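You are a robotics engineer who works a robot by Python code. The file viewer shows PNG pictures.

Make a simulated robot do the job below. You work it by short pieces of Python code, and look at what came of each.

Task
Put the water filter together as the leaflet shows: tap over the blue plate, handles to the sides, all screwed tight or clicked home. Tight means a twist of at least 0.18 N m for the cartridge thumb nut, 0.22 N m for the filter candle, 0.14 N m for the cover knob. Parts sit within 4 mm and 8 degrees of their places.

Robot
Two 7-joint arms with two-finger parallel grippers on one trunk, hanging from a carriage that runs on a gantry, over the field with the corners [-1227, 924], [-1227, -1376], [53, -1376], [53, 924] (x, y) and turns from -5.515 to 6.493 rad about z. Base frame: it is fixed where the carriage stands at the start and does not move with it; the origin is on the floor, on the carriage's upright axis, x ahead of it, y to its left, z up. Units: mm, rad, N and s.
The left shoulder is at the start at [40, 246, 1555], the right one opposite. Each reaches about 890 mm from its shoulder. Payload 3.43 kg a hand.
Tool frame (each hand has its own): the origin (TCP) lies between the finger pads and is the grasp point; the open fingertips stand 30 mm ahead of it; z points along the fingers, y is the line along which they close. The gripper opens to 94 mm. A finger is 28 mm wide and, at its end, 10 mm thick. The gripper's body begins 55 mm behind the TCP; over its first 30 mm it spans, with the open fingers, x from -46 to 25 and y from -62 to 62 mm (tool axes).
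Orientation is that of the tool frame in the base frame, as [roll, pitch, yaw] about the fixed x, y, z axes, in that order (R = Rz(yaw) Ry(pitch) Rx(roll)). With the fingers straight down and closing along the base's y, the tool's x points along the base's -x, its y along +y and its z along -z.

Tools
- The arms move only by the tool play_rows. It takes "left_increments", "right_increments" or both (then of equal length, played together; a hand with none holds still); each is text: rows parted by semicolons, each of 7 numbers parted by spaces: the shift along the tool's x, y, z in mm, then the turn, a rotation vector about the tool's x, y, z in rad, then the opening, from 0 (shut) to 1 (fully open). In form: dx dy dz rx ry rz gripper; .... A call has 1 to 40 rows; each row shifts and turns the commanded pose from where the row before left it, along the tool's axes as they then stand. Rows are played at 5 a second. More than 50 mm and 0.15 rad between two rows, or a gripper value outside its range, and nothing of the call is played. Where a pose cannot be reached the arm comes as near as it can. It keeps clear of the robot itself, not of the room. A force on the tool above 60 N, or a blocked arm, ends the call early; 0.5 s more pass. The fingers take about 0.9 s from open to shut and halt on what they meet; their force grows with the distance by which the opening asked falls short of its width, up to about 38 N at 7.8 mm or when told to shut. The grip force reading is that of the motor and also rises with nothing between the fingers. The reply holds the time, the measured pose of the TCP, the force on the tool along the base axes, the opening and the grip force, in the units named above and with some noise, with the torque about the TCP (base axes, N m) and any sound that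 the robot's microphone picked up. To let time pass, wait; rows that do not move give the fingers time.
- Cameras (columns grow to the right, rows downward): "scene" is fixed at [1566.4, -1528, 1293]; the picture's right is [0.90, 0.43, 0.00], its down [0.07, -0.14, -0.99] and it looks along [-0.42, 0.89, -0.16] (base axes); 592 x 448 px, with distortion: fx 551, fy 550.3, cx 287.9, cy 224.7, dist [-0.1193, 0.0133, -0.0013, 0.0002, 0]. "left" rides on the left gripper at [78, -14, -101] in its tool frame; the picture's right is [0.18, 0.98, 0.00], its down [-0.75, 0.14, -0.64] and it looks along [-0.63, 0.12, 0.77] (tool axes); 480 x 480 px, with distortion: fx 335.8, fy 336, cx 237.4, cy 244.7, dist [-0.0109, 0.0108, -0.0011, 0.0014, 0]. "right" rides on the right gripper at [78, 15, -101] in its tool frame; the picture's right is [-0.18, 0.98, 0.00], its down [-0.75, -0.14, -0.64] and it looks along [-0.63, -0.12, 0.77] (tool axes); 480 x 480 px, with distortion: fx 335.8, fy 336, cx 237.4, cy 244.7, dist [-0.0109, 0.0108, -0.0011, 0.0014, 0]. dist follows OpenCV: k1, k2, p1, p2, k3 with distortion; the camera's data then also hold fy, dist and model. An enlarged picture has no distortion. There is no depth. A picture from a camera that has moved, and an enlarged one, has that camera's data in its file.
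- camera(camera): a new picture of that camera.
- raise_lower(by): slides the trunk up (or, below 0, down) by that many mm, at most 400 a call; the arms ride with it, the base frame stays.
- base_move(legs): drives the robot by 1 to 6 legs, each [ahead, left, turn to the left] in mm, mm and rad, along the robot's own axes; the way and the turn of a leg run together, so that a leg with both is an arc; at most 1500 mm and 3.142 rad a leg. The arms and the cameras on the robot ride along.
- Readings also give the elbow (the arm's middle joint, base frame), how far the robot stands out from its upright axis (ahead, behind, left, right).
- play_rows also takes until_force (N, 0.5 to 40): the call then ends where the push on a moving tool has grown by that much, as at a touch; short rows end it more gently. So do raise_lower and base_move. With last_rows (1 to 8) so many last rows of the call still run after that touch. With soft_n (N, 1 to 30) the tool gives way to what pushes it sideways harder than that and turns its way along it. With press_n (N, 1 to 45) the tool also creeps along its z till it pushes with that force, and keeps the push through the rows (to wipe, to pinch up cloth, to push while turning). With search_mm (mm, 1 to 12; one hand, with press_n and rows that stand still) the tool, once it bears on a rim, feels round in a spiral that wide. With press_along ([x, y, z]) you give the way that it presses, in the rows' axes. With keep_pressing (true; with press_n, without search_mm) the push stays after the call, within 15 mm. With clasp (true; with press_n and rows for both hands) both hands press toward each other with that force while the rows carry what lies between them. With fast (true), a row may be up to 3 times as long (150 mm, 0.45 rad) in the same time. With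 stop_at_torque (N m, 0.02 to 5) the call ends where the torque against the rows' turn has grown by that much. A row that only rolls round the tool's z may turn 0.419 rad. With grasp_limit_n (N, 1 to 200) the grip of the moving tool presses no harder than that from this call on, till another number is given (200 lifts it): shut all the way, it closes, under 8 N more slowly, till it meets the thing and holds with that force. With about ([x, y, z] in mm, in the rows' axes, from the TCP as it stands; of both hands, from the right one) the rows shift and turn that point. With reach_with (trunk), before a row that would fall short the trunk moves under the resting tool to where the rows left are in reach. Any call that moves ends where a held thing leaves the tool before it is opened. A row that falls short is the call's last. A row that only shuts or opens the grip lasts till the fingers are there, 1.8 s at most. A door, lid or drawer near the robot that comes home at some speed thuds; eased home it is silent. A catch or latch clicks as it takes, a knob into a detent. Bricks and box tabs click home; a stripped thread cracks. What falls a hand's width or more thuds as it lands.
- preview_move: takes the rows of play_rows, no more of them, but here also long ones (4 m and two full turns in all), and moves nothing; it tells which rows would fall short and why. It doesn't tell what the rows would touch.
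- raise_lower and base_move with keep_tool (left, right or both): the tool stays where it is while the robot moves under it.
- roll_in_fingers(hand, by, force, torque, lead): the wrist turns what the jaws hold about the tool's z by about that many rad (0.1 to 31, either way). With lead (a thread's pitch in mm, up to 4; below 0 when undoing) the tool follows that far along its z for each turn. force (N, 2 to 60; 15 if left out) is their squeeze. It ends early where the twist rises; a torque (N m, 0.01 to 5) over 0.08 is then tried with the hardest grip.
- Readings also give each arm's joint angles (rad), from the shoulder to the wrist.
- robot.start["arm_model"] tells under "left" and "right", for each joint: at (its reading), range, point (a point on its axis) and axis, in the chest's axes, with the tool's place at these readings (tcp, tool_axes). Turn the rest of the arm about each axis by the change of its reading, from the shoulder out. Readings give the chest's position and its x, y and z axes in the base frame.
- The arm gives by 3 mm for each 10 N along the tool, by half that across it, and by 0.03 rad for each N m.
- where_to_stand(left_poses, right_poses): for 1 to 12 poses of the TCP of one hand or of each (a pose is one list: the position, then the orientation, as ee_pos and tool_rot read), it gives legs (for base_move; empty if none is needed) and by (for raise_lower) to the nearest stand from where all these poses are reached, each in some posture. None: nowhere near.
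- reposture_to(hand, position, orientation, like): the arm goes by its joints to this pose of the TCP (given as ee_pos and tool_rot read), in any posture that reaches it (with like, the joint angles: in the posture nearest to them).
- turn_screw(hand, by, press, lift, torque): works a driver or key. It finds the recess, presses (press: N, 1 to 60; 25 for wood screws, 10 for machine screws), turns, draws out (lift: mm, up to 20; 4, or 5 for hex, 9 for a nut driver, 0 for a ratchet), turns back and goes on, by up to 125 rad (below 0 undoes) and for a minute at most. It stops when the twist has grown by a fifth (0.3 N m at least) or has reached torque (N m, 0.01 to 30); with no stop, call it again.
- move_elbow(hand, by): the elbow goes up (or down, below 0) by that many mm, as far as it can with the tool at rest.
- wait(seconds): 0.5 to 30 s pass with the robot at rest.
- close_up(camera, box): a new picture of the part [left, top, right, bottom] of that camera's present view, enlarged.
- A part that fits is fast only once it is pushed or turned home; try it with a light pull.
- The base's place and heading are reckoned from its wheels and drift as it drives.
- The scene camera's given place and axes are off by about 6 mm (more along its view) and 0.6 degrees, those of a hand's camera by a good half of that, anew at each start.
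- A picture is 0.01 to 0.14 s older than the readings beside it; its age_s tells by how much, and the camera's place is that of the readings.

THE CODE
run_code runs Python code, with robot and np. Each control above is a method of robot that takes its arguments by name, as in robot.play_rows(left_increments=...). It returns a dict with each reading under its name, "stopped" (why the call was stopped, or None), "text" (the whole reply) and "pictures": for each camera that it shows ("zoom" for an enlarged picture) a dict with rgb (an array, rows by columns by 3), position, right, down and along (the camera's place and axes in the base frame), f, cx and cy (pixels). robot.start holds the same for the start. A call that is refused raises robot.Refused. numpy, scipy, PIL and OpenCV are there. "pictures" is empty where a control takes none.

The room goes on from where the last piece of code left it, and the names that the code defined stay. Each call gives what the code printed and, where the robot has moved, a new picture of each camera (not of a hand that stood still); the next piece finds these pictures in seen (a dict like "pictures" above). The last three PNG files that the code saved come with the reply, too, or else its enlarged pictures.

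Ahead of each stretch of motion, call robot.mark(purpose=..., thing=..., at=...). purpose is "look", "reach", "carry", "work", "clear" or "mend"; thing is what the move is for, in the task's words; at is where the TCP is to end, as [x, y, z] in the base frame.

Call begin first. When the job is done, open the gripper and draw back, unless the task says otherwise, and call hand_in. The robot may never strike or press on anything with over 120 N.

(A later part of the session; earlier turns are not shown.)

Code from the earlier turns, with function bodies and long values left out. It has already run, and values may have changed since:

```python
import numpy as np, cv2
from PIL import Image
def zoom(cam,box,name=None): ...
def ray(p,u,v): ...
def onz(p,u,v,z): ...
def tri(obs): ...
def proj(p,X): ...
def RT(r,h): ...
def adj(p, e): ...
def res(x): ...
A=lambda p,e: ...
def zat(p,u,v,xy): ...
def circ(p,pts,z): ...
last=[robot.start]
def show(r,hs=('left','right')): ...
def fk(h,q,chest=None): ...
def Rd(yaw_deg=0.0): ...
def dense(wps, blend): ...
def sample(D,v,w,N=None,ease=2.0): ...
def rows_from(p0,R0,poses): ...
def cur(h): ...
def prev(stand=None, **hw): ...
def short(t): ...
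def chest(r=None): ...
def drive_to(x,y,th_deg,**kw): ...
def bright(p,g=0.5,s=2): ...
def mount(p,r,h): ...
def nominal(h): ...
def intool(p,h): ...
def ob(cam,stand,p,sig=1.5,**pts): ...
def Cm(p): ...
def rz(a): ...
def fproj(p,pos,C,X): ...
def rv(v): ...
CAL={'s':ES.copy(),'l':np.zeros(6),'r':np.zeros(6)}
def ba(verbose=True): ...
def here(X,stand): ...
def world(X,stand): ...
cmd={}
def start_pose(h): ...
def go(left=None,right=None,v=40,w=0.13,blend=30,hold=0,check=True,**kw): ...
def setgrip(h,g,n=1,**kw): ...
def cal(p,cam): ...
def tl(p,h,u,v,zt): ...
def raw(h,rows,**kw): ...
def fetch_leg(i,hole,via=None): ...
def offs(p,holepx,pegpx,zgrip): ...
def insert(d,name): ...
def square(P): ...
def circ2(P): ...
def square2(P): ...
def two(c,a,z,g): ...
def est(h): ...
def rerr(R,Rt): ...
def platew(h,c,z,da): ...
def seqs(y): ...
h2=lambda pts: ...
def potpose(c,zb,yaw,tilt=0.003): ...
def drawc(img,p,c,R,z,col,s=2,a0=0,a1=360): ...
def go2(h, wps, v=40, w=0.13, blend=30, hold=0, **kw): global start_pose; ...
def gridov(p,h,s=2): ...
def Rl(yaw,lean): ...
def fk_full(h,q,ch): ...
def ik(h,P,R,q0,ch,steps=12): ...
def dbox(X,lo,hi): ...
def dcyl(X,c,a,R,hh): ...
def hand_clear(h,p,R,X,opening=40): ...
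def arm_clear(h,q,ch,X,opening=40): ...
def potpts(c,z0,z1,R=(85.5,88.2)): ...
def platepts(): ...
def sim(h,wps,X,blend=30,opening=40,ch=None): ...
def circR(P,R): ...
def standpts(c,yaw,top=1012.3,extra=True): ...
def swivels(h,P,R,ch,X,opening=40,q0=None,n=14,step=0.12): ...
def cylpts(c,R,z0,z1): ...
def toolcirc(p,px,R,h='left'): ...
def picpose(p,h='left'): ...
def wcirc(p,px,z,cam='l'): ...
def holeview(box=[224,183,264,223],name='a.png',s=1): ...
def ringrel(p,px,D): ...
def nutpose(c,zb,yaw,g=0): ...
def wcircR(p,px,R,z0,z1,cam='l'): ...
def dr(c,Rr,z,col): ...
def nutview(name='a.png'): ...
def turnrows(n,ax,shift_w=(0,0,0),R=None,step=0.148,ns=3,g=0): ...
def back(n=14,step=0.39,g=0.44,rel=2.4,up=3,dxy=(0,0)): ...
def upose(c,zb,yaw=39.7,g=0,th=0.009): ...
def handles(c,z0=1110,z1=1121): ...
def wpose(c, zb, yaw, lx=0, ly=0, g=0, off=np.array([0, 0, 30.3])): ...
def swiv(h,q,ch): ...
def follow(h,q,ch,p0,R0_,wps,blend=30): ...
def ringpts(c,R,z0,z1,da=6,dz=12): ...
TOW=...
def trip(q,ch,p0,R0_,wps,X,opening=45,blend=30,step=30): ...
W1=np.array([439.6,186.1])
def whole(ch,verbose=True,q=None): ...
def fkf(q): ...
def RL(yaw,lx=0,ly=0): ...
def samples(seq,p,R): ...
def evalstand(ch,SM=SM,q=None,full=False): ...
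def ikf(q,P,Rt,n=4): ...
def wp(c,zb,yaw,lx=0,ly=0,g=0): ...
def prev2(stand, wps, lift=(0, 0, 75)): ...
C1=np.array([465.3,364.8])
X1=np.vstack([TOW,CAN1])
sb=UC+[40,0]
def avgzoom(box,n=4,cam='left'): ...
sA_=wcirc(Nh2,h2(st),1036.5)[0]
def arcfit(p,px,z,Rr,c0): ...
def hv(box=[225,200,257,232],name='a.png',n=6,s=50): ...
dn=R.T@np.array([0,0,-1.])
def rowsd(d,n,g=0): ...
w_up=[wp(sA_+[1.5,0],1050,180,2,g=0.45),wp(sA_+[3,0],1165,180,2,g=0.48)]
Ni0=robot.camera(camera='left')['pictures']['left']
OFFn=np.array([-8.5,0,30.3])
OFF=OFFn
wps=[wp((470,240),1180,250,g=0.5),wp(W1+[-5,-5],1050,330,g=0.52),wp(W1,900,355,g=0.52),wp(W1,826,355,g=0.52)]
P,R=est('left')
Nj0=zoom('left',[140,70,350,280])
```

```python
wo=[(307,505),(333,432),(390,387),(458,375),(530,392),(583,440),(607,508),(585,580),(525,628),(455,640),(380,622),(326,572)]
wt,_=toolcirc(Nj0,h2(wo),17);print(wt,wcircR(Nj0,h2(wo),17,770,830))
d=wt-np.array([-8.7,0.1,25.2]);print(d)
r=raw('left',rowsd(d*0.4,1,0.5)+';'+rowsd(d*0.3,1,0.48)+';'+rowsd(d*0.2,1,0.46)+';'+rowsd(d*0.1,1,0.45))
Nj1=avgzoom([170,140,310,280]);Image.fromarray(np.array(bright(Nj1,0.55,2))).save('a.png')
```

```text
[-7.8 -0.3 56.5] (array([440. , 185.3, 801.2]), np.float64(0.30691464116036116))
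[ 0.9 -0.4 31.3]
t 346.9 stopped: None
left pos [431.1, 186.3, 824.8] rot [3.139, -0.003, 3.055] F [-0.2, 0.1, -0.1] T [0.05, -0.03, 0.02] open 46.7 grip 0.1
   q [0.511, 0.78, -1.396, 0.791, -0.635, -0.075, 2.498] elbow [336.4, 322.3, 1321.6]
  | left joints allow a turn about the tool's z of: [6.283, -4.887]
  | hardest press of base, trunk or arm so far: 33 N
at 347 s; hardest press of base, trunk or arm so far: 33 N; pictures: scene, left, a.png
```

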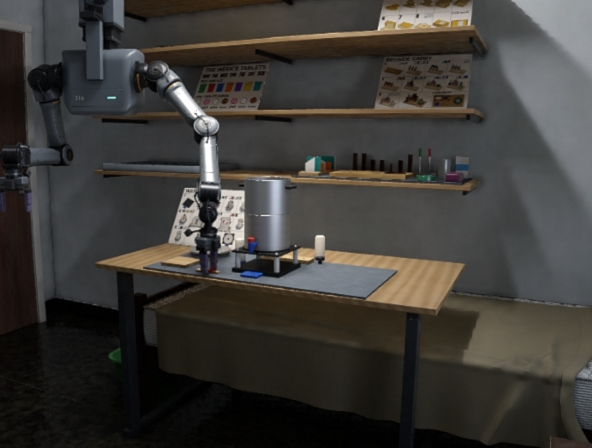

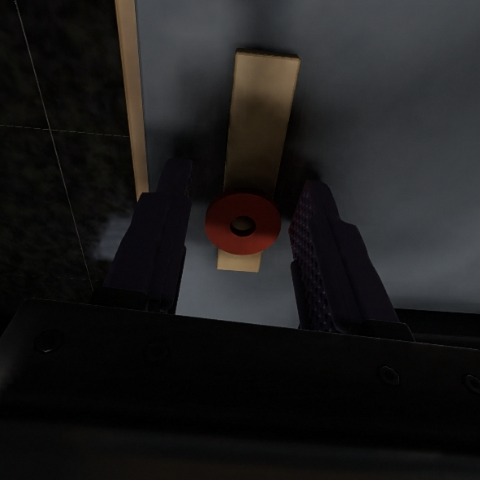

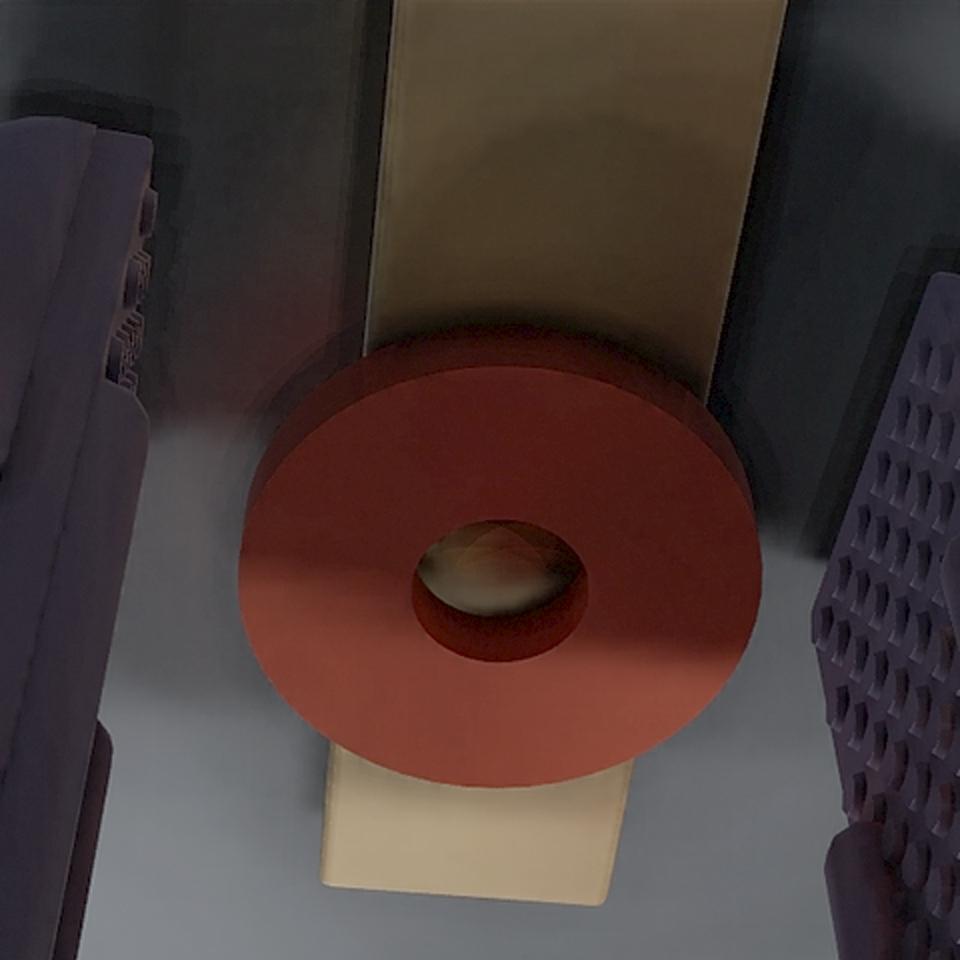

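```python
wo=[(239,575),(270,478),(370,396),(505,366),(630,393),(725,472),(762,572),(728,682),(635,755),(500,788),(365,758),(270,680)]
wt,_=toolcirc(Nj1,h2(wo),17);print(wt)
d=wt-np.array([-8.5,0.1,24.8]);print(d)
r=raw('left',rowsd(d*0.6,1,0.44)+';'+rowsd(d*0.4,1,0.42)+';0 0 0 0 0 0 0')
Nj2=avgzoom([170,140,310,280]);Image.fromarray(np.array(bright(Nj2,0.55,2))).save('a.png')
```

```text
[-10.3   1.5  22.8]
[-1.8  1.4 -2. ]
t 348.3 stopped: None
left pos [433.4, 187.1, 826.1] rot [3.139, -0.001, 3.055] F [0.3, 0.2, 0.4] T [0.02, 0.02, 0.0] open 32.1 grip 22.0
   q [0.511, 0.787, -1.395, 0.794, -0.637, -0.073, 2.496] elbow [336.6, 323.9, 1325.8]
  | left joints allow a turn about the tool's z of: [6.283, -4.887]
  | hardest press of base, trunk or arm so far: 33 N
at 348 s; hardest press of base, trunk or arm so far: 33 N; pictures: scene, left, a.png
```

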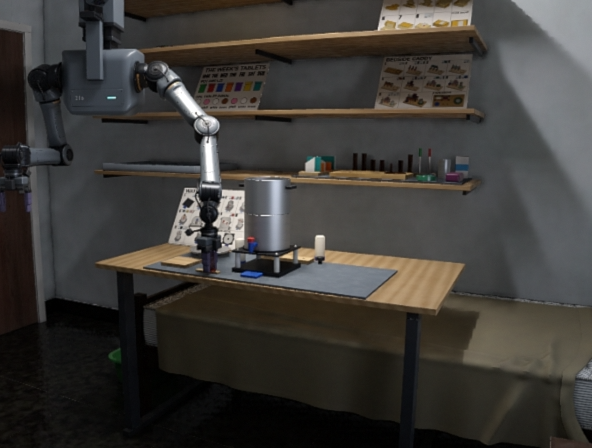

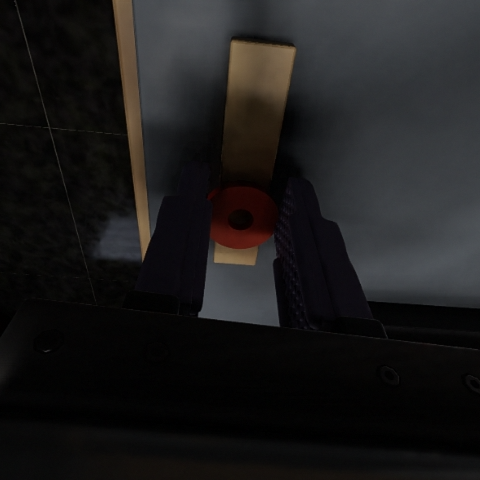

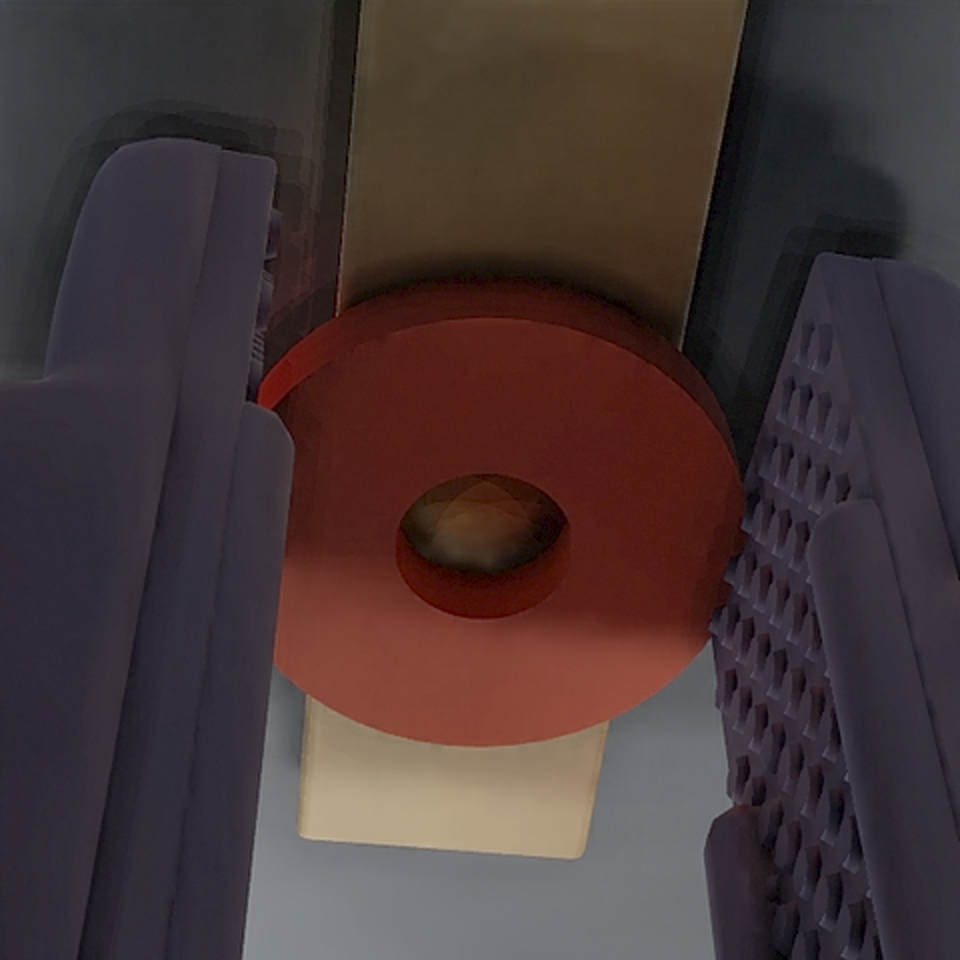

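```python
OFF=np.array([-8.8,0.2,30.0]);sB_=np.array([643.6,332.1])
wps=[wp(W1,900,355),wp(W1+[0,10],1130,355),wp((500,260),1180,356),wp(sB_+[-3,0],1175,358,-2),wp(sB_+[-2,0],1125,358,-2)]
print(sim('left',wps,X1));print(prev(None,left=wps+[wp(sB_,1018,358,-2)]))
robot.mark(purpose='carry',thing='red washer',at=list(map(float,wp(sB_,1019,358,-2)[0])))
r=go(left=wps,v=38,w=0.14,hold=1)
P,R=est('left');print(P+R@OFF,rerr(R,wps[-1][1]))
Nk0=robot.camera(camera='left')['pictures']['left'];Image.fromarray(np.array(bright(Nk0,0.8,2))).save('a.png')
Nk1=zoom('left',[210,100,270,160]);Image.fromarray(np.array(bright(Nk1,1.0,2))).save('b.png')
```

```text
{'fore': (71.2, [433.0, 187.0, 832.0]), 'elbow': (184.0, [433.0, 187.0, 832.0]), 'j5': (61.4, [433.0, 187.0, 851.0]), 'j6': (70.9, [431.0, 187.0, 926.0]), 'body': (43.4, [433.0, 187.0, 832.0]), 'cam': (100.9, [632.0, 332.0, 1155.0]), 'fing': (31.0, [632.0, 332.0, 1155.0])}
every row is in reach
rows 20
t 352.5 stopped: None
left pos [632.4, 332.4, 1154.8] rot [3.139, 0.036, 3.104] F [0.0, 0.6, -0.9] T [-0.01, -0.01, -0.01] open 32.1 grip 22.2
   q [0.675, 1.574, -1.129, 1.216, -1.115, 0.129, 2.327] elbow [399.0, 474.8, 1533.3]
  | left joints allow a turn about the tool's z of: [5.236, -0.524]
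  | hardest press of base, trunk or arm so far: 33 N
[ 642.3  332.4 1125.1] [0.0024, -0.0018, -0.0023]
at 353 s; hardest press of base, trunk or arm so far: 33 N; pictures: scene, left, a.png, b.png
```

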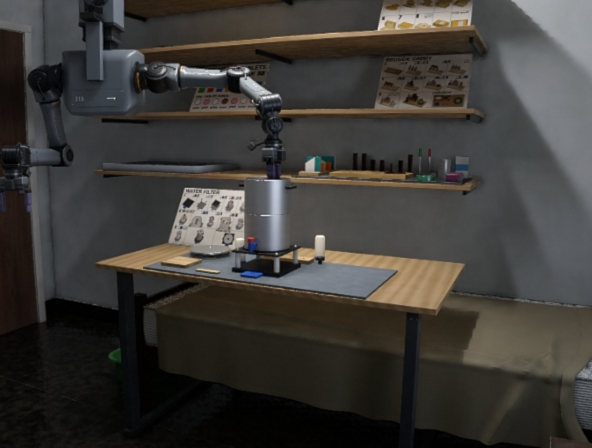

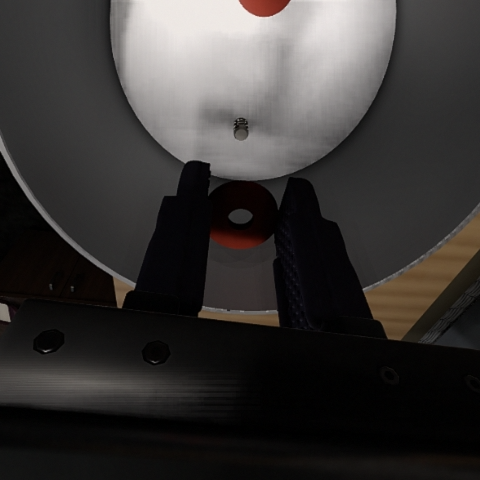

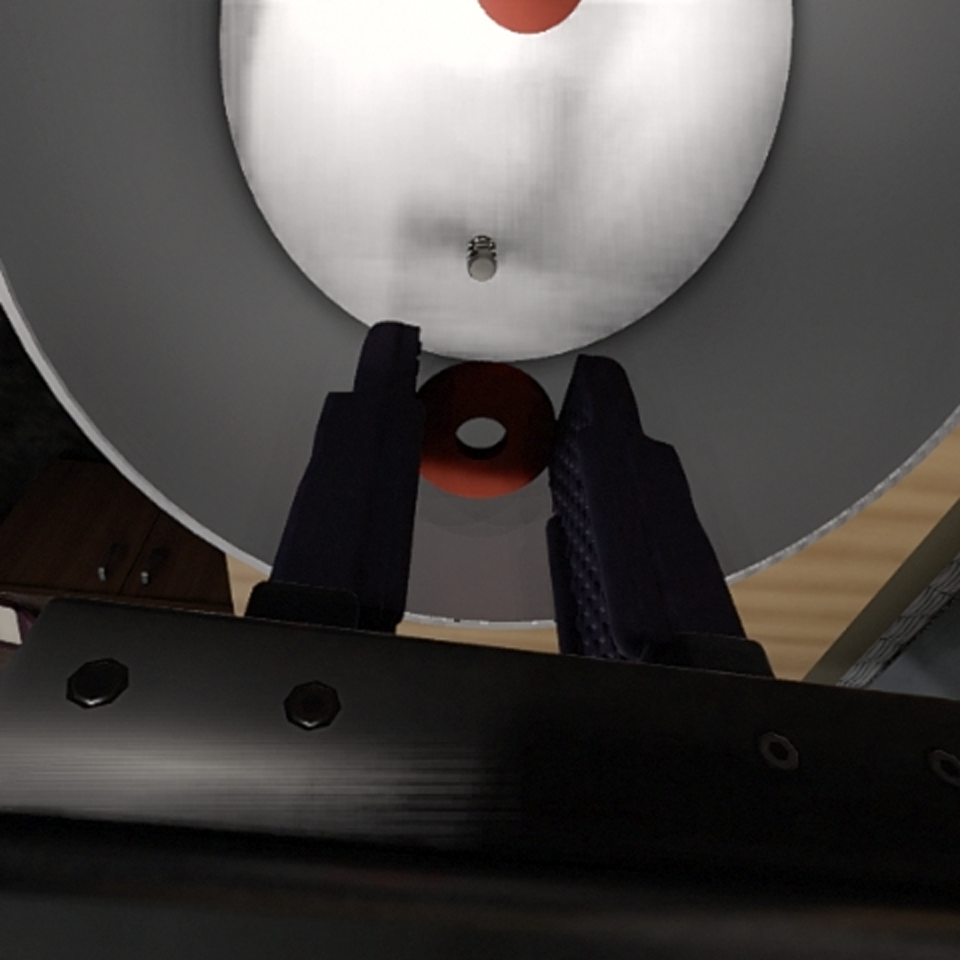

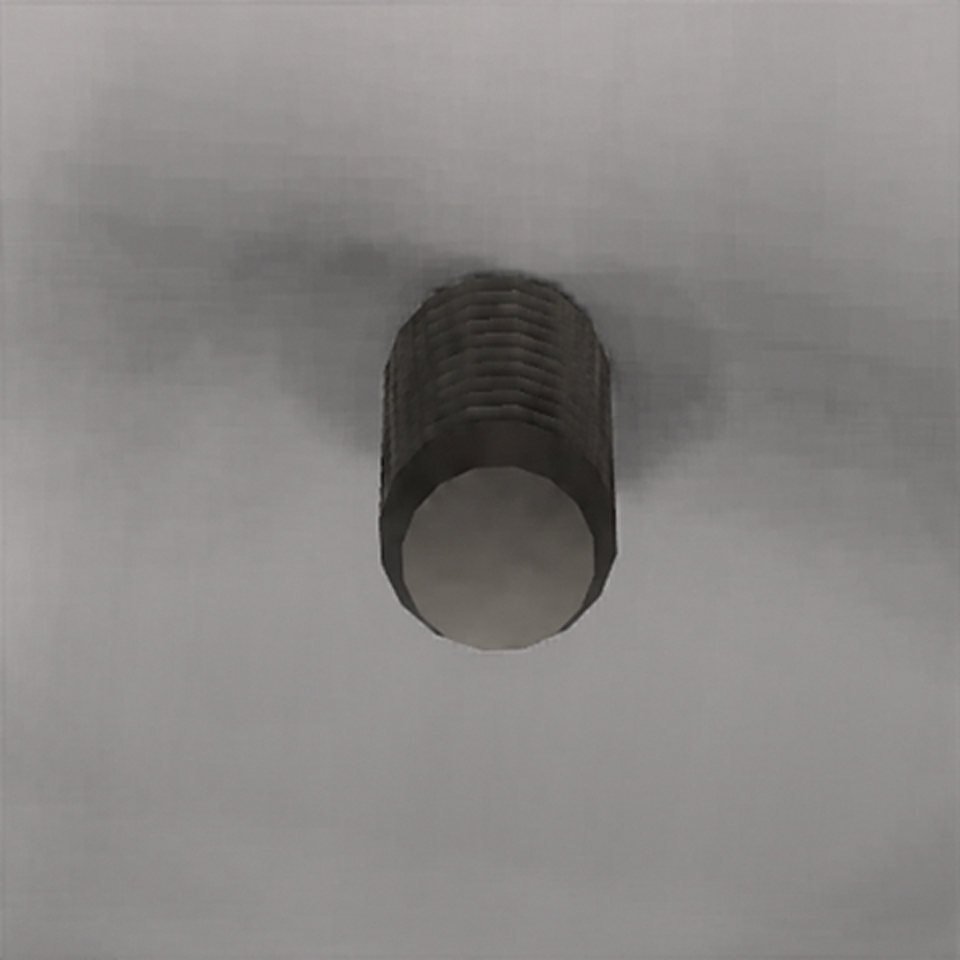

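```python
st=[(402,558),(499,466),(596,558),(499,650)]
sB_=wcirc(Nk1,h2(st),1036)[0];print(sB_,wcirc(Nk1,h2([(383,380),(420,305),(497,271),(575,305),(612,380)]),1018))
rim=[(0,305),(50,395),(130,490),(230,562),(410,624),(480,629),(550,628),(730,582),(840,523),(930,452)]
print(wcircR(Nk0,h2(rim),88,1100,1170))
Pp,Rp=picpose(Nk1);print(Pp+Rp@OFF)
cmd['left']=est('left')
r=go2('left',[wp(sB_+[-1,0],1100,358,-2),wp(sB_,1039,358,-2)],v=20,until_force=5)
P,R=est('left');print(P+R@OFF,rerr(R,wps[-1][1]))
Nk2=hv()
```

```text
[644.3 333.3] (array([644.5, 333.3]), np.float64(4.99873303531426), np.float64(0.09136440343134211))
(array([ 605.2,  332.1, 1144.1]), np.float64(0.8491608238518893))
[ 642.3  332.5 1125.1]
rows 7
t 356.5 stopped: None
left pos [631.3, 333.4, 1069.9] rot [3.138, 0.036, 3.105] F [0.2, 0.4, 0.1] T [-0.03, 0.0, -0.01] open 32.1 grip 22.2
   q [0.658, 1.417, -1.288, 1.037, -0.937, 0.166, 2.311] elbow [404.9, 443.9, 1489.9]
  | left joints allow a turn about the tool's z of: [5.411, -0.698]
  | hardest press of base, trunk or arm so far: 33 N
[ 641.1  333.4 1039.3] [0.002, -0.0017, -0.0011]
at 357 s; hardest press of base, trunk or arm so far: 33 N; pictures: scene, left, a.png
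```

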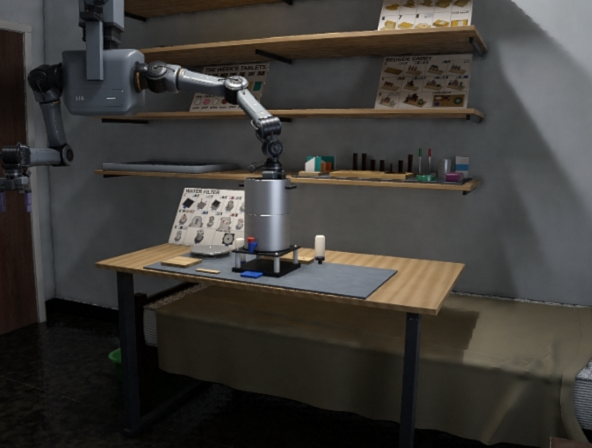

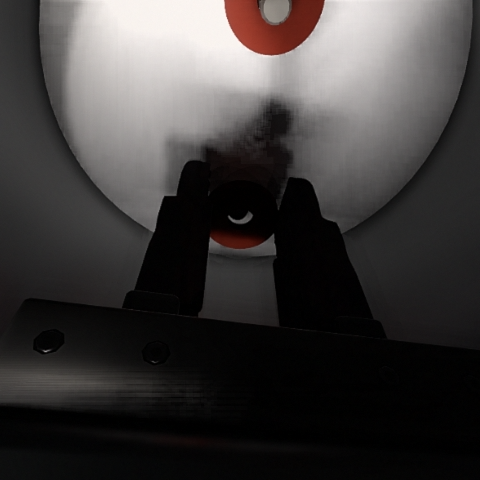

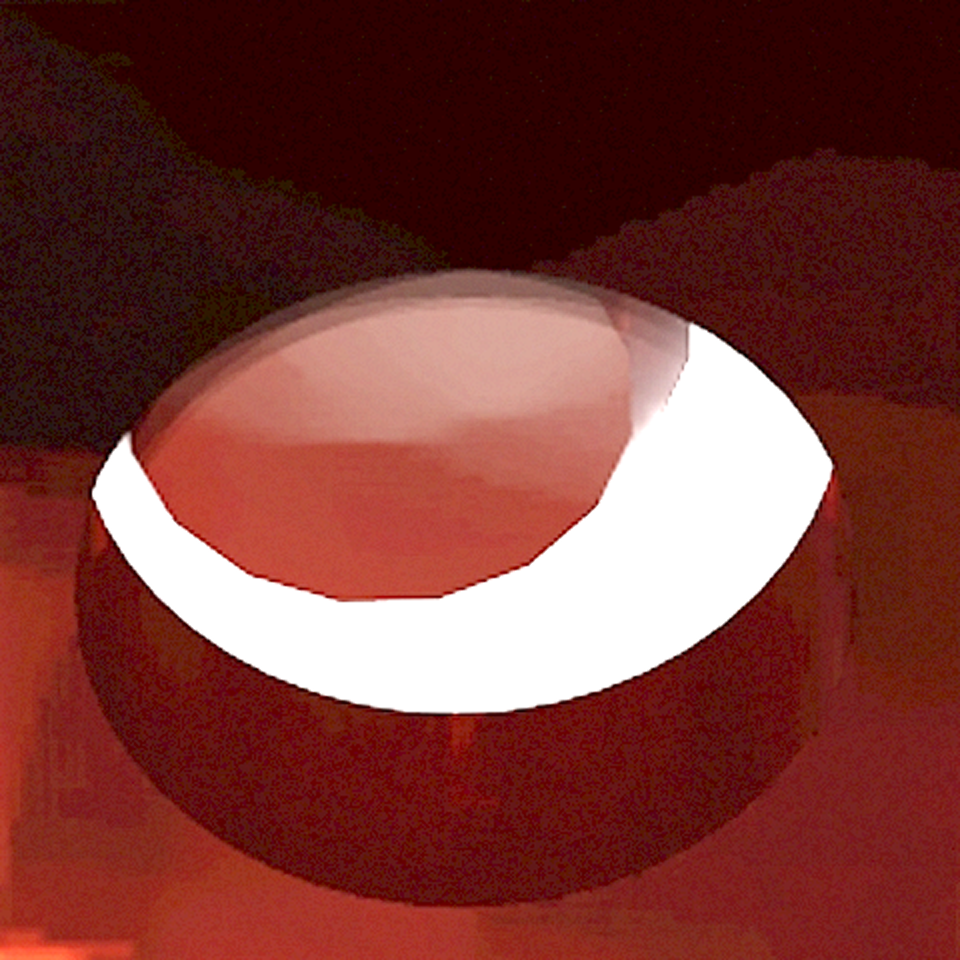

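```python
qq=adj(intool(Nk2,'left'),CAL['l'])
top=h2([(135,450),(176,521),(251,574),(341,600),(440,597),(528,565),(598,503),(631,438),(629,355)])
for z in (30,32,33.3,35): print(z,circ2([onz(qq,u,v,z) for u,v in top]))
print(wcirc(Nk2,top,1036));Pp,Rp=picpose(Nk2);print(Pp+Rp@OFF)
```

```text
30 (array([-8.6, -1.2]), np.float64(3.900072885205671), np.float64(0.02788836485669899))
32 (array([-10. ,  -0.9]), np.float64(3.9614385839120128), np.float64(0.028327174347073658))
33.3 (array([-10.9,  -0.8]), np.float64(4.0013262880711835), np.float64(0.02861240051579461))
35 (array([-12. ,  -0.5]), np.float64(4.053487131971571), np.float64(0.028985388582670524))
(array([642.6, 332.4]), np.float64(3.9716374484519332), np.float64(0.01681523728277945))
[ 641.   333.5 1038.3]
at 357 s; hardest press of base, trunk or arm so far: 33 N; pictures: none, as the robot has not moved
```

```python
P,R=est('left');d=R.T@np.array([1.7,-1.1,-1.2])
r=raw('left',rowsd(d/2,2)+';0 0 0 0 0 0 0')
Nk3=hv();Pp,Rp=picpose(Nk3);print(Pp+Rp@OFF)
```

```text
t 357.6 stopped: None
left pos [634.9, 332.4, 1068.3] rot [3.138, 0.036, 3.105] F [0.0, 0.3, -0.8] T [0.0, -0.02, 0.0] open 32.1 grip 22.6
   q [0.663, 1.405, -1.286, 1.016, -0.942, 0.168, 2.3] elbow [404.8, 437.3, 1486.2]
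  | left joints allow a turn about the tool's z of: [5.411, -0.698]
  | hardest press of base, trunk or arm so far: 33 N
[ 644.7  332.1 1038. ]
at 358 s; hardest press of base, trunk or arm so far: 33 N; pictures: scene, a.png
```

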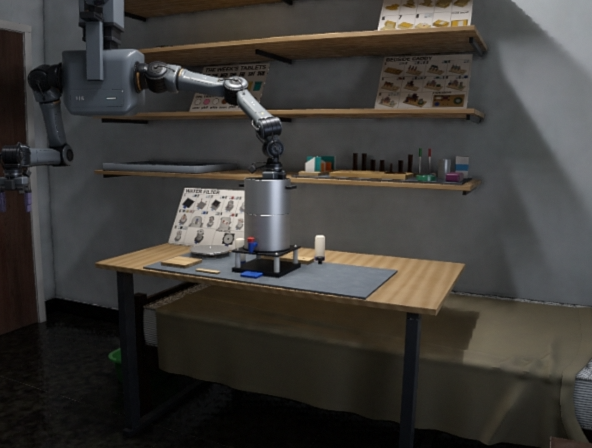

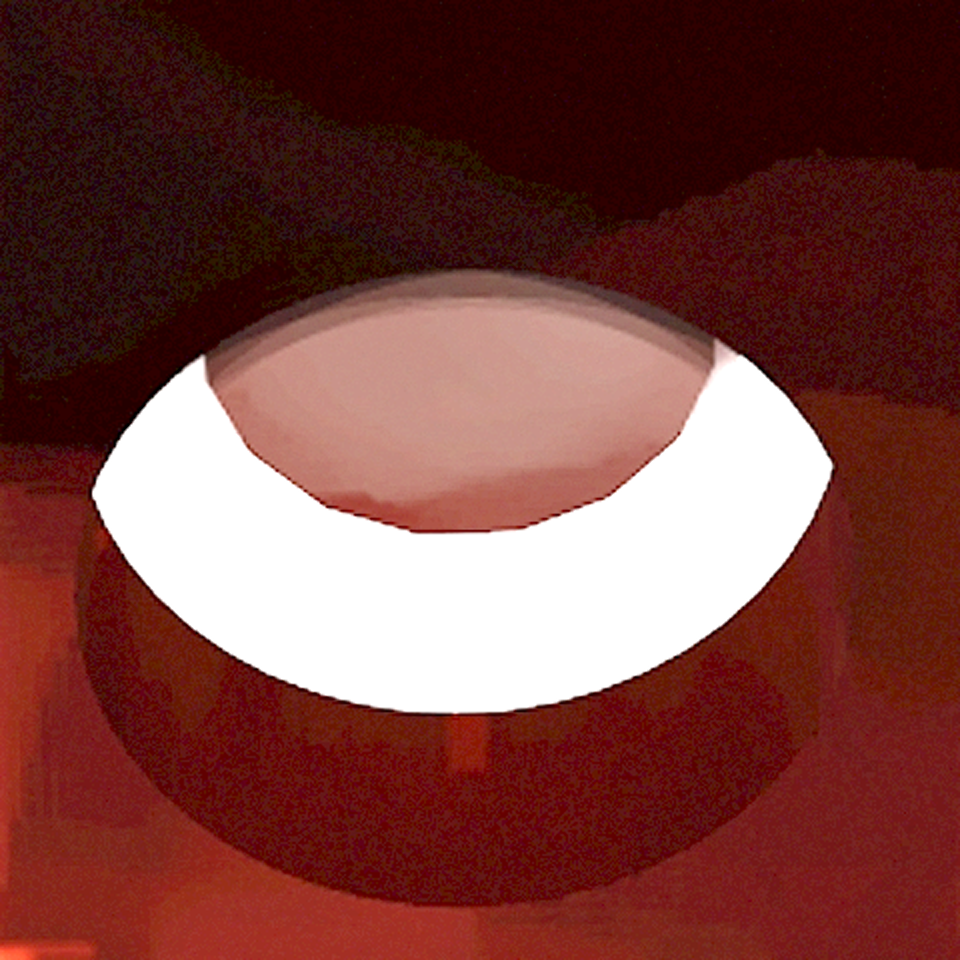

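```python
P,R=est('left');dn=R.T@np.array([0,0,-1.])
r=raw('left',rowsd(dn*1.5+[0.15,0,0],4)+';'+rowsd(dn*2.5,6),until_force=4)
P,R=est('left');print(P+R@OFF)
Nk4=hv([200,170,285,255])
```

```text
t 360.3 stopped: stopped in row 10 (left hand): the force on the tool changed by as much as was asked; the commanded pose now lies on the row's line, as far along as the tool got
left pos [635.3, 332.7, 1051.1] rot [3.138, 0.036, 3.105] F [-0.8, 0.3, 0.3] T [0.0, 0.02, 0.0] open 32.0 grip 22.5
   q [0.644, 1.361, -1.293, 0.956, -0.916, 0.178, 2.288] elbow [404.9, 431.3, 1471.7]
  | left joints allow a turn about the tool's z of: [5.585, -0.698]
  | hardest press of base, trunk or arm so far: 33 N
  | stopped in row 10 (left hand): the force on the tool changed by as much as was asked; the commanded pose now lies on the row's line, as far along as the tool got
[ 645.4  332.1 1020. ]
at 360 s; hardest press of base, trunk or arm so far: 33 N; pictures: scene, left, a.png
```

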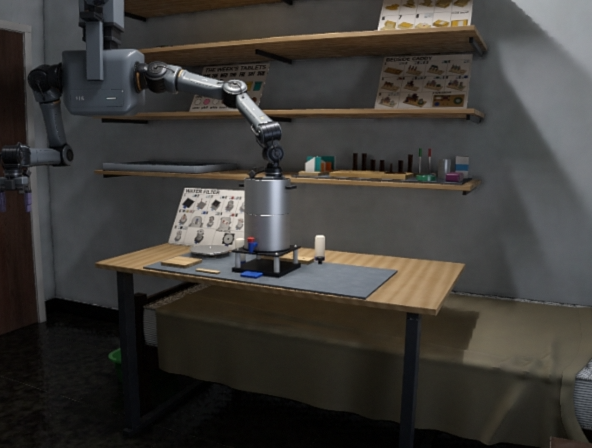

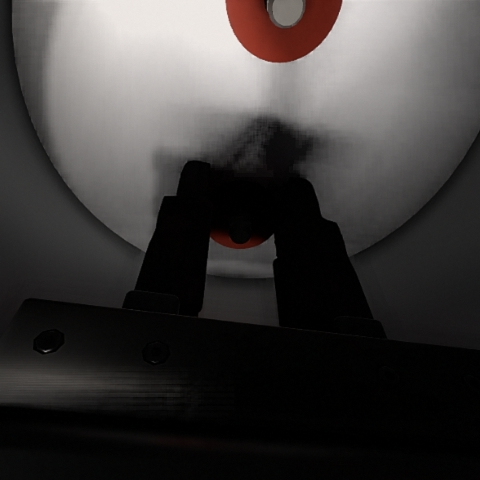

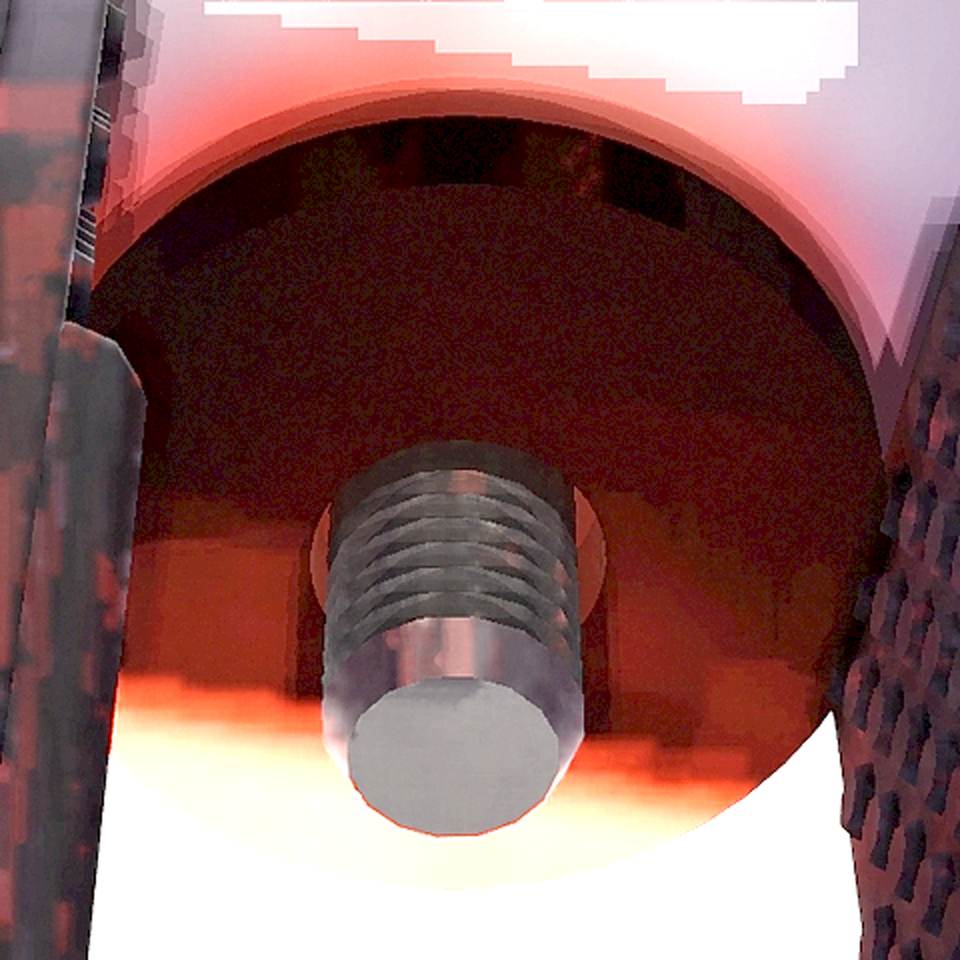

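```python
robot.mark(purpose='clear',thing='red washer',at=list(map(float,wp(sB_+[-3,0],1170,358,-2)[0])))
r=setgrip('left',0.45);cmd['left']=est('left')
r=go2('left',[wp(sB_+[-1.5,-1],1050,358,-2,g=0.45),wp(sB_+[-6,-1],1168,358,-2,g=0.55)],v=35)
Nl0=robot.camera(camera='left')['pictures']['left'];Image.fromarray(np.array(bright(Nl0,0.8,2))).save('a.png')
def cpose(c,ztop,yaw,ln,g=0,zg=-6,xg=None):
    # candle's top centre at (c,ztop); the hand leans toward its camera by ln deg; the axis crosses the pads' middle line 18 mm ahead of the TCP
    R=Rd(yaw)@rv(np.array([0,-np.radians(ln),0]));up=R.T@np.array([0,0,1.])
    top=np.array([0,0,16.])+up*(16-zg)/abs(up[2])
    return (np.array([c[0],c[1],ztop])-R@top,R,g)
print(cpose(C1,891,345,9)[1][:,2],cpose(C1,891,345,9)[0])
for ln in (7,9,11):
    wps=[((450,350,1200),Rd(352),0.6),cpose(C1+[-45,10],1100,345,ln,0.62),cpose(C1+[-28,7],945,345,ln,0.62),cpose(C1+[-5,1],925,345,ln,0.62),cpose(C1,891,345,ln,0.62)]
    print(ln,sim('left',wps,TOW,opening=58,blend=20))
```

```text
t 361.0 stopped: None
left pos [635.4, 332.7, 1051.1] rot [3.138, 0.036, 3.105] F [-0.1, -0.5, 1.0] T [0.01, 0.02, -0.02] open 41.7 grip 0.0
   q [0.644, 1.361, -1.293, 0.956, -0.916, 0.178, 2.286] elbow [404.9, 431.3, 1471.7]
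  | left joints allow a turn about the tool's z of: [5.585, -0.698]
  | hardest press of base, trunk or arm so far: 33 N
rows 7
t 362.9 stopped: None
left pos [625.3, 332.6, 1197.0] rot [-3.14, 0.028, 3.107] F [-0.3, 0.6, -0.1] T [-0.02, 0.0, 0.02] open 50.8 grip 0.0
   q [0.75, 1.646, -1.127, 1.295, -1.199, 0.134, 2.342] elbow [390.6, 485.6, 1554.6]
  | left joints allow a turn about the tool's z of: [5.411, -0.524]
  | hardest press of base, trunk or arm so far: 33 N
[ 0.2 -0.  -1. ] [462.9 365.4 884.5]
7 {'fore': (41.3, [463.0, 365.0, 885.0]), 'elbow': (249.5, [463.0, 365.0, 885.0]), 'j5': (10.5, [463.0, 365.0, 885.0]), 'j6': (2.8, [460.0, 366.0, 908.0]), 'body': (18.3, [463.0, 365.0, 885.0]), 'cam': (135.7, [463.0, 365.0, 885.0]), 'fing': (14.6, [463.0, 365.0, 885.0])}
9 {'fore': (46.8, [463.0, 365.0, 885.0]), 'elbow': (250.0, [463.0, 365.0, 885.0]), 'j5': (13.6, [463.0, 365.0, 885.0]), 'j6': (9.2, [459.0, 366.0, 908.0]), 'body': (20.9, [463.0, 365.0, 885.0]), 'cam': (139.7, [463.0, 365.0, 885.0]), 'fing': (14.4, [462.0, 366.0, 890.0])}
11 {'fore': (52.5, [462.0, 366.0, 884.0]), 'elbow': (250.1, [462.0, 366.0, 884.0]), 'j5': (18.1, [462.0, 366.0, 884.0]), 'j6': (16.2, [459.0, 366.0, 908.0]), 'body': (23.4, [462.0, 366.0, 884.0]), 'cam': (142.6, [619.0, 333.0, 1197.0]), 'fing': (14.0, [461.0, 366.0, 890.0])}
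at 363 s; hardest press of base, trunk or arm so far: 33 N; pictures: scene, left, a.png
```

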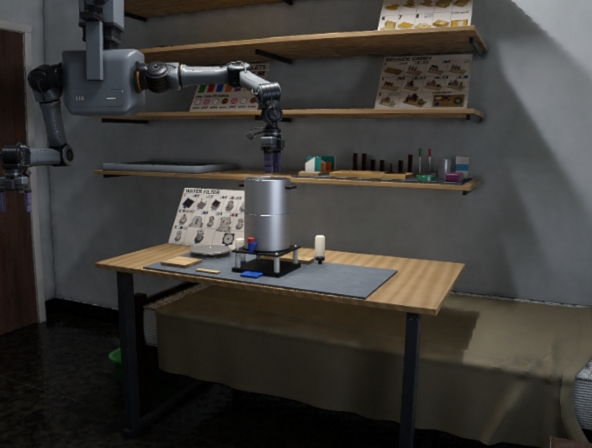

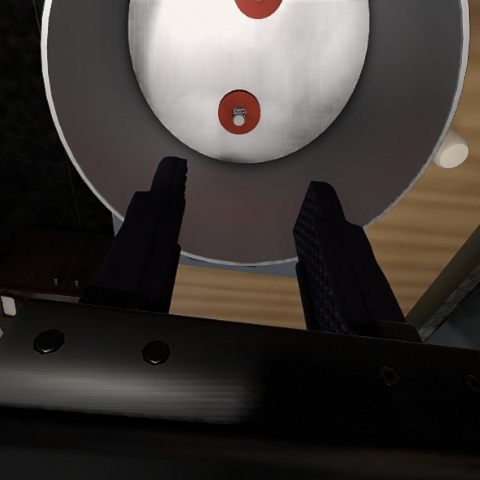

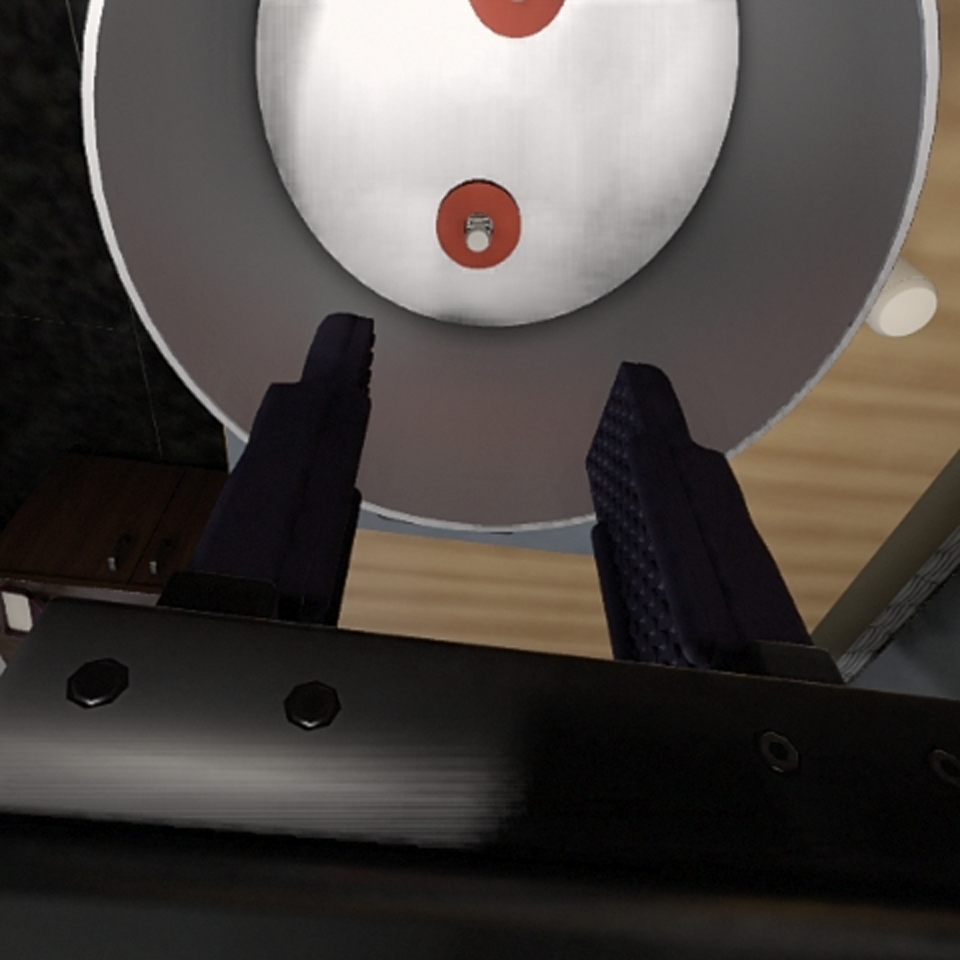

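```python
LN=12
wps=[((460,350,1200),Rd(352),0.6),cpose(C1+[-42,10],1110,345,LN,0.62),cpose(C1+[-22,6],990,345,LN,0.62),cpose(C1+[-10,2.5],940,345,LN,0.62)]
print(sim('left',wps+[cpose(C1,891,345,LN)],TOW,opening=58,blend=20))
print(prev(None,left=wps+[cpose(C1,891,345,LN),cpose(C1+[-30,8],930,345,LN),cpose(C1+[-30,8],1270,300,LN),cpose(sA_,1265,250,LN),cpose(sA_,1125,250,LN),cpose(sA_,1125,170,LN),cpose(sA_,1125,90,LN)]))
robot.mark(purpose='reach',thing='filter candle',at=list(map(float,cpose(C1,891,345,LN)[0])))
r=go(left=wps,v=35,blend=20,hold=1)
P,R=est('left');print(P,rerr(R,wps[-1][1]))
print(arm_clear('left',last[0]['left_joint angles'],chest(),TOW,58))
Nm0=zoom('left',[130,60,370,300]);Image.fromarray(np.array(bright(Nm0,0.7,2))).save('a.png')
z=zoom('scene',[200,150,290,270]);Image.fromarray(np.array(bright(z,0.6,2))).save('b.png')
```

```text
{'fore': (53.6, [462.0, 366.0, 884.0]), 'elbow': (250.0, [462.0, 366.0, 884.0]), 'j5': (20.7, [462.0, 366.0, 884.0]), 'j6': (20.7, [457.0, 367.0, 908.0]), 'body': (24.7, [462.0, 366.0, 884.0]), 'cam': (142.6, [619.0, 333.0, 1197.0]), 'fing': (14.1, [461.0, 366.0, 890.0])}
every row is in reach
rows 16
t 366.9 stopped: None
left pos [450.7, 369.2, 931.4] rot [3.14, 0.214, 2.876] F [-0.1, -0.1, -0.3] T [0.0, 0.01, -0.03] open 57.7 grip 0.1
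   q [0.539, 1.407, -1.862, 1.557, -0.122, -0.3, 2.473] elbow [393.8, 461.2, 1470.7]
  | left joints allow a turn about the tool's z of: [5.585, -0.524]
  | hardest press of base, trunk or arm so far: 33 N
[450.3 369.4 931.6] [0.0012, -0.0059, -0.0012]
{'fore': 85.6, 'elbow': 292.8, 'j5': 58.2, 'j6': 27.7, 'body': 37.6, 'cam': 158.3, 'fing': 45.7}
at 367 s; hardest press of base, trunk or arm so far: 33 N; pictures: scene, left, a.png, b.png
```

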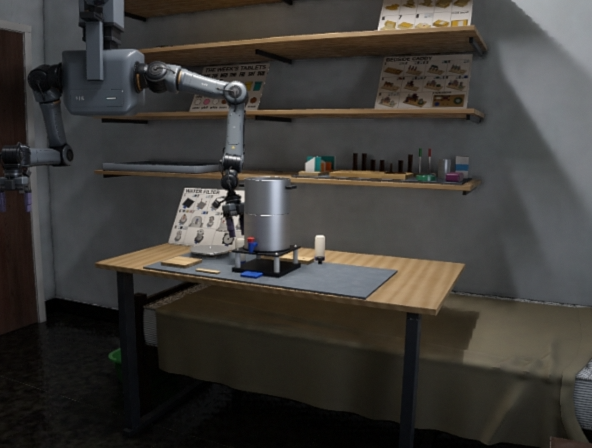

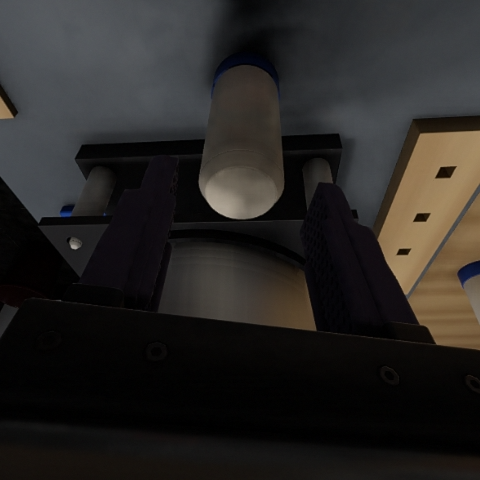

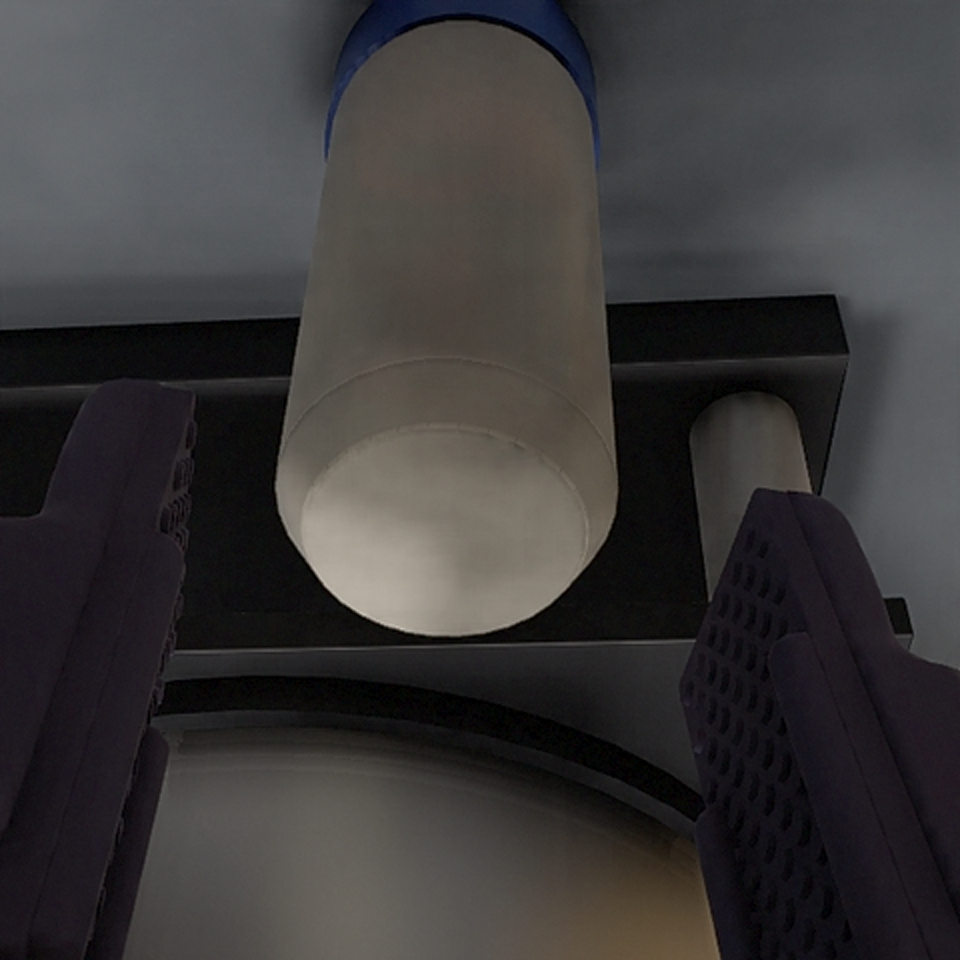

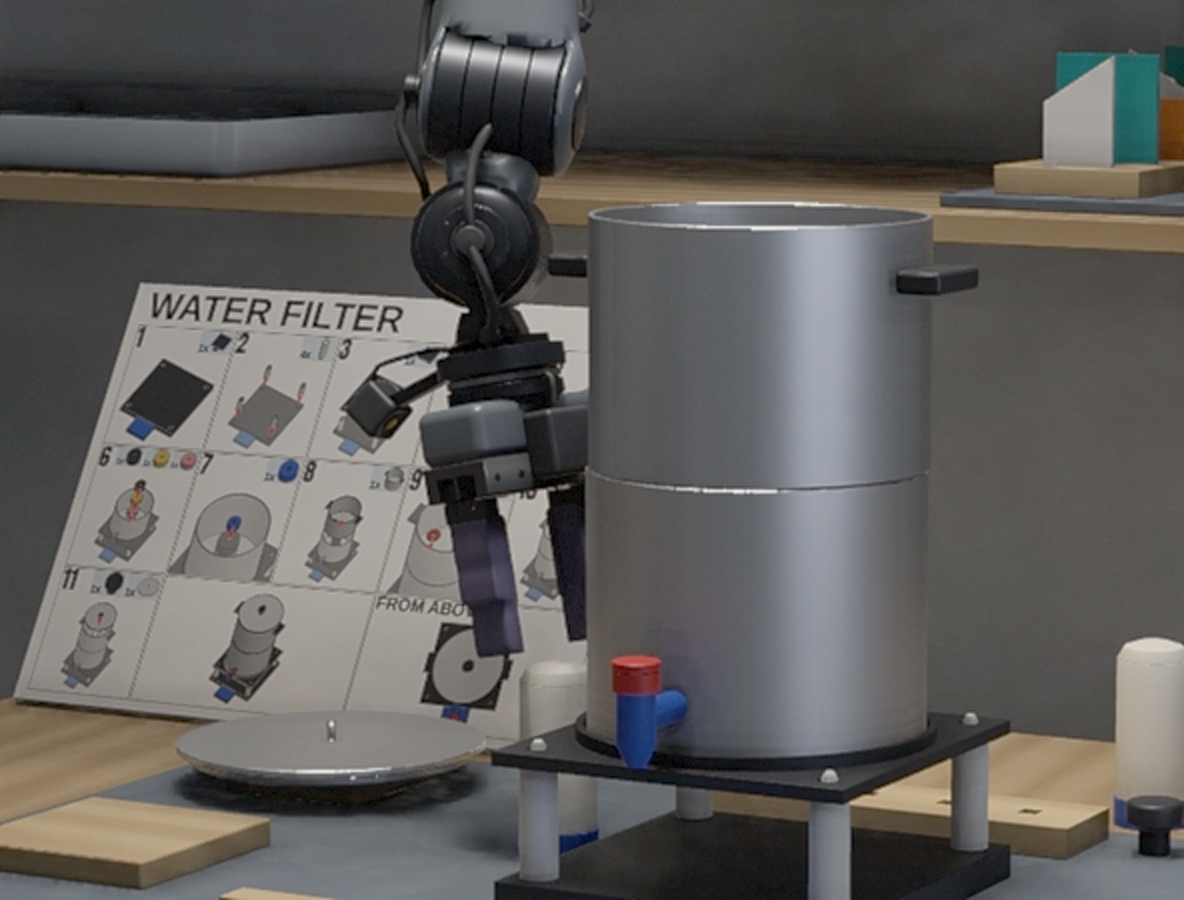

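```python
ct=[(301,530),(325,470),(380,435),(450,423),(520,441),(570,485),(588,540),(560,597),(505,627),(440,636),(370,620),(320,582)]
cs=[(277,480),(305,412),(370,370),(445,356),(530,377),(590,425),(617,490)]
cc=[(333,125),(352,70),(400,36),(465,20),(530,36),(578,75),(592,125)]
for z in (889,891,893): print(z,wcirc(Nm0,h2(ct),z),wcirc(Nm0,h2(cs),z-7))
for z in (800,803): print(z,wcirc(Nm0,h2(cc),z))
q=cal(Nm0,'l');print('base corner',onz(q,*h2([(848,353)])[0],806.6));print(picpose(Nm0)[0])
```

```text
889 (array([467.1, 365.4]), np.float64(17.789232091228694), np.float64(0.2731590634159211)) (array([466.8, 365.4]), np.float64(21.380167205120653), np.float64(0.2796345483751992))
891 (array([465.2, 365.6]), np.float64(17.495186045641184), np.float64(0.2686438970478662)) (array([465. , 365.6]), np.float64(21.04609226381605), np.float64(0.2752651300052875))
893 (array([463.3, 365.8]), np.float64(17.201140000061862), np.float64(0.2641287306714659)) (array([463.2, 365.8]), np.float64(20.712017322518403), np.float64(0.2708957116403674))
800 (array([466.3, 365.6]), np.float64(21.68838530772905), np.float64(0.5582420170721214))
803 (array([464.6, 365.8]), np.float64(21.378545675667514), np.float64(0.5502669880996258))
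base corner [503.6 432.3 806.6]
[449.8 369.6 931.9]
at 367 s; hardest press of base, trunk or arm so far: 33 N; pictures: none, as the robot has not moved
```

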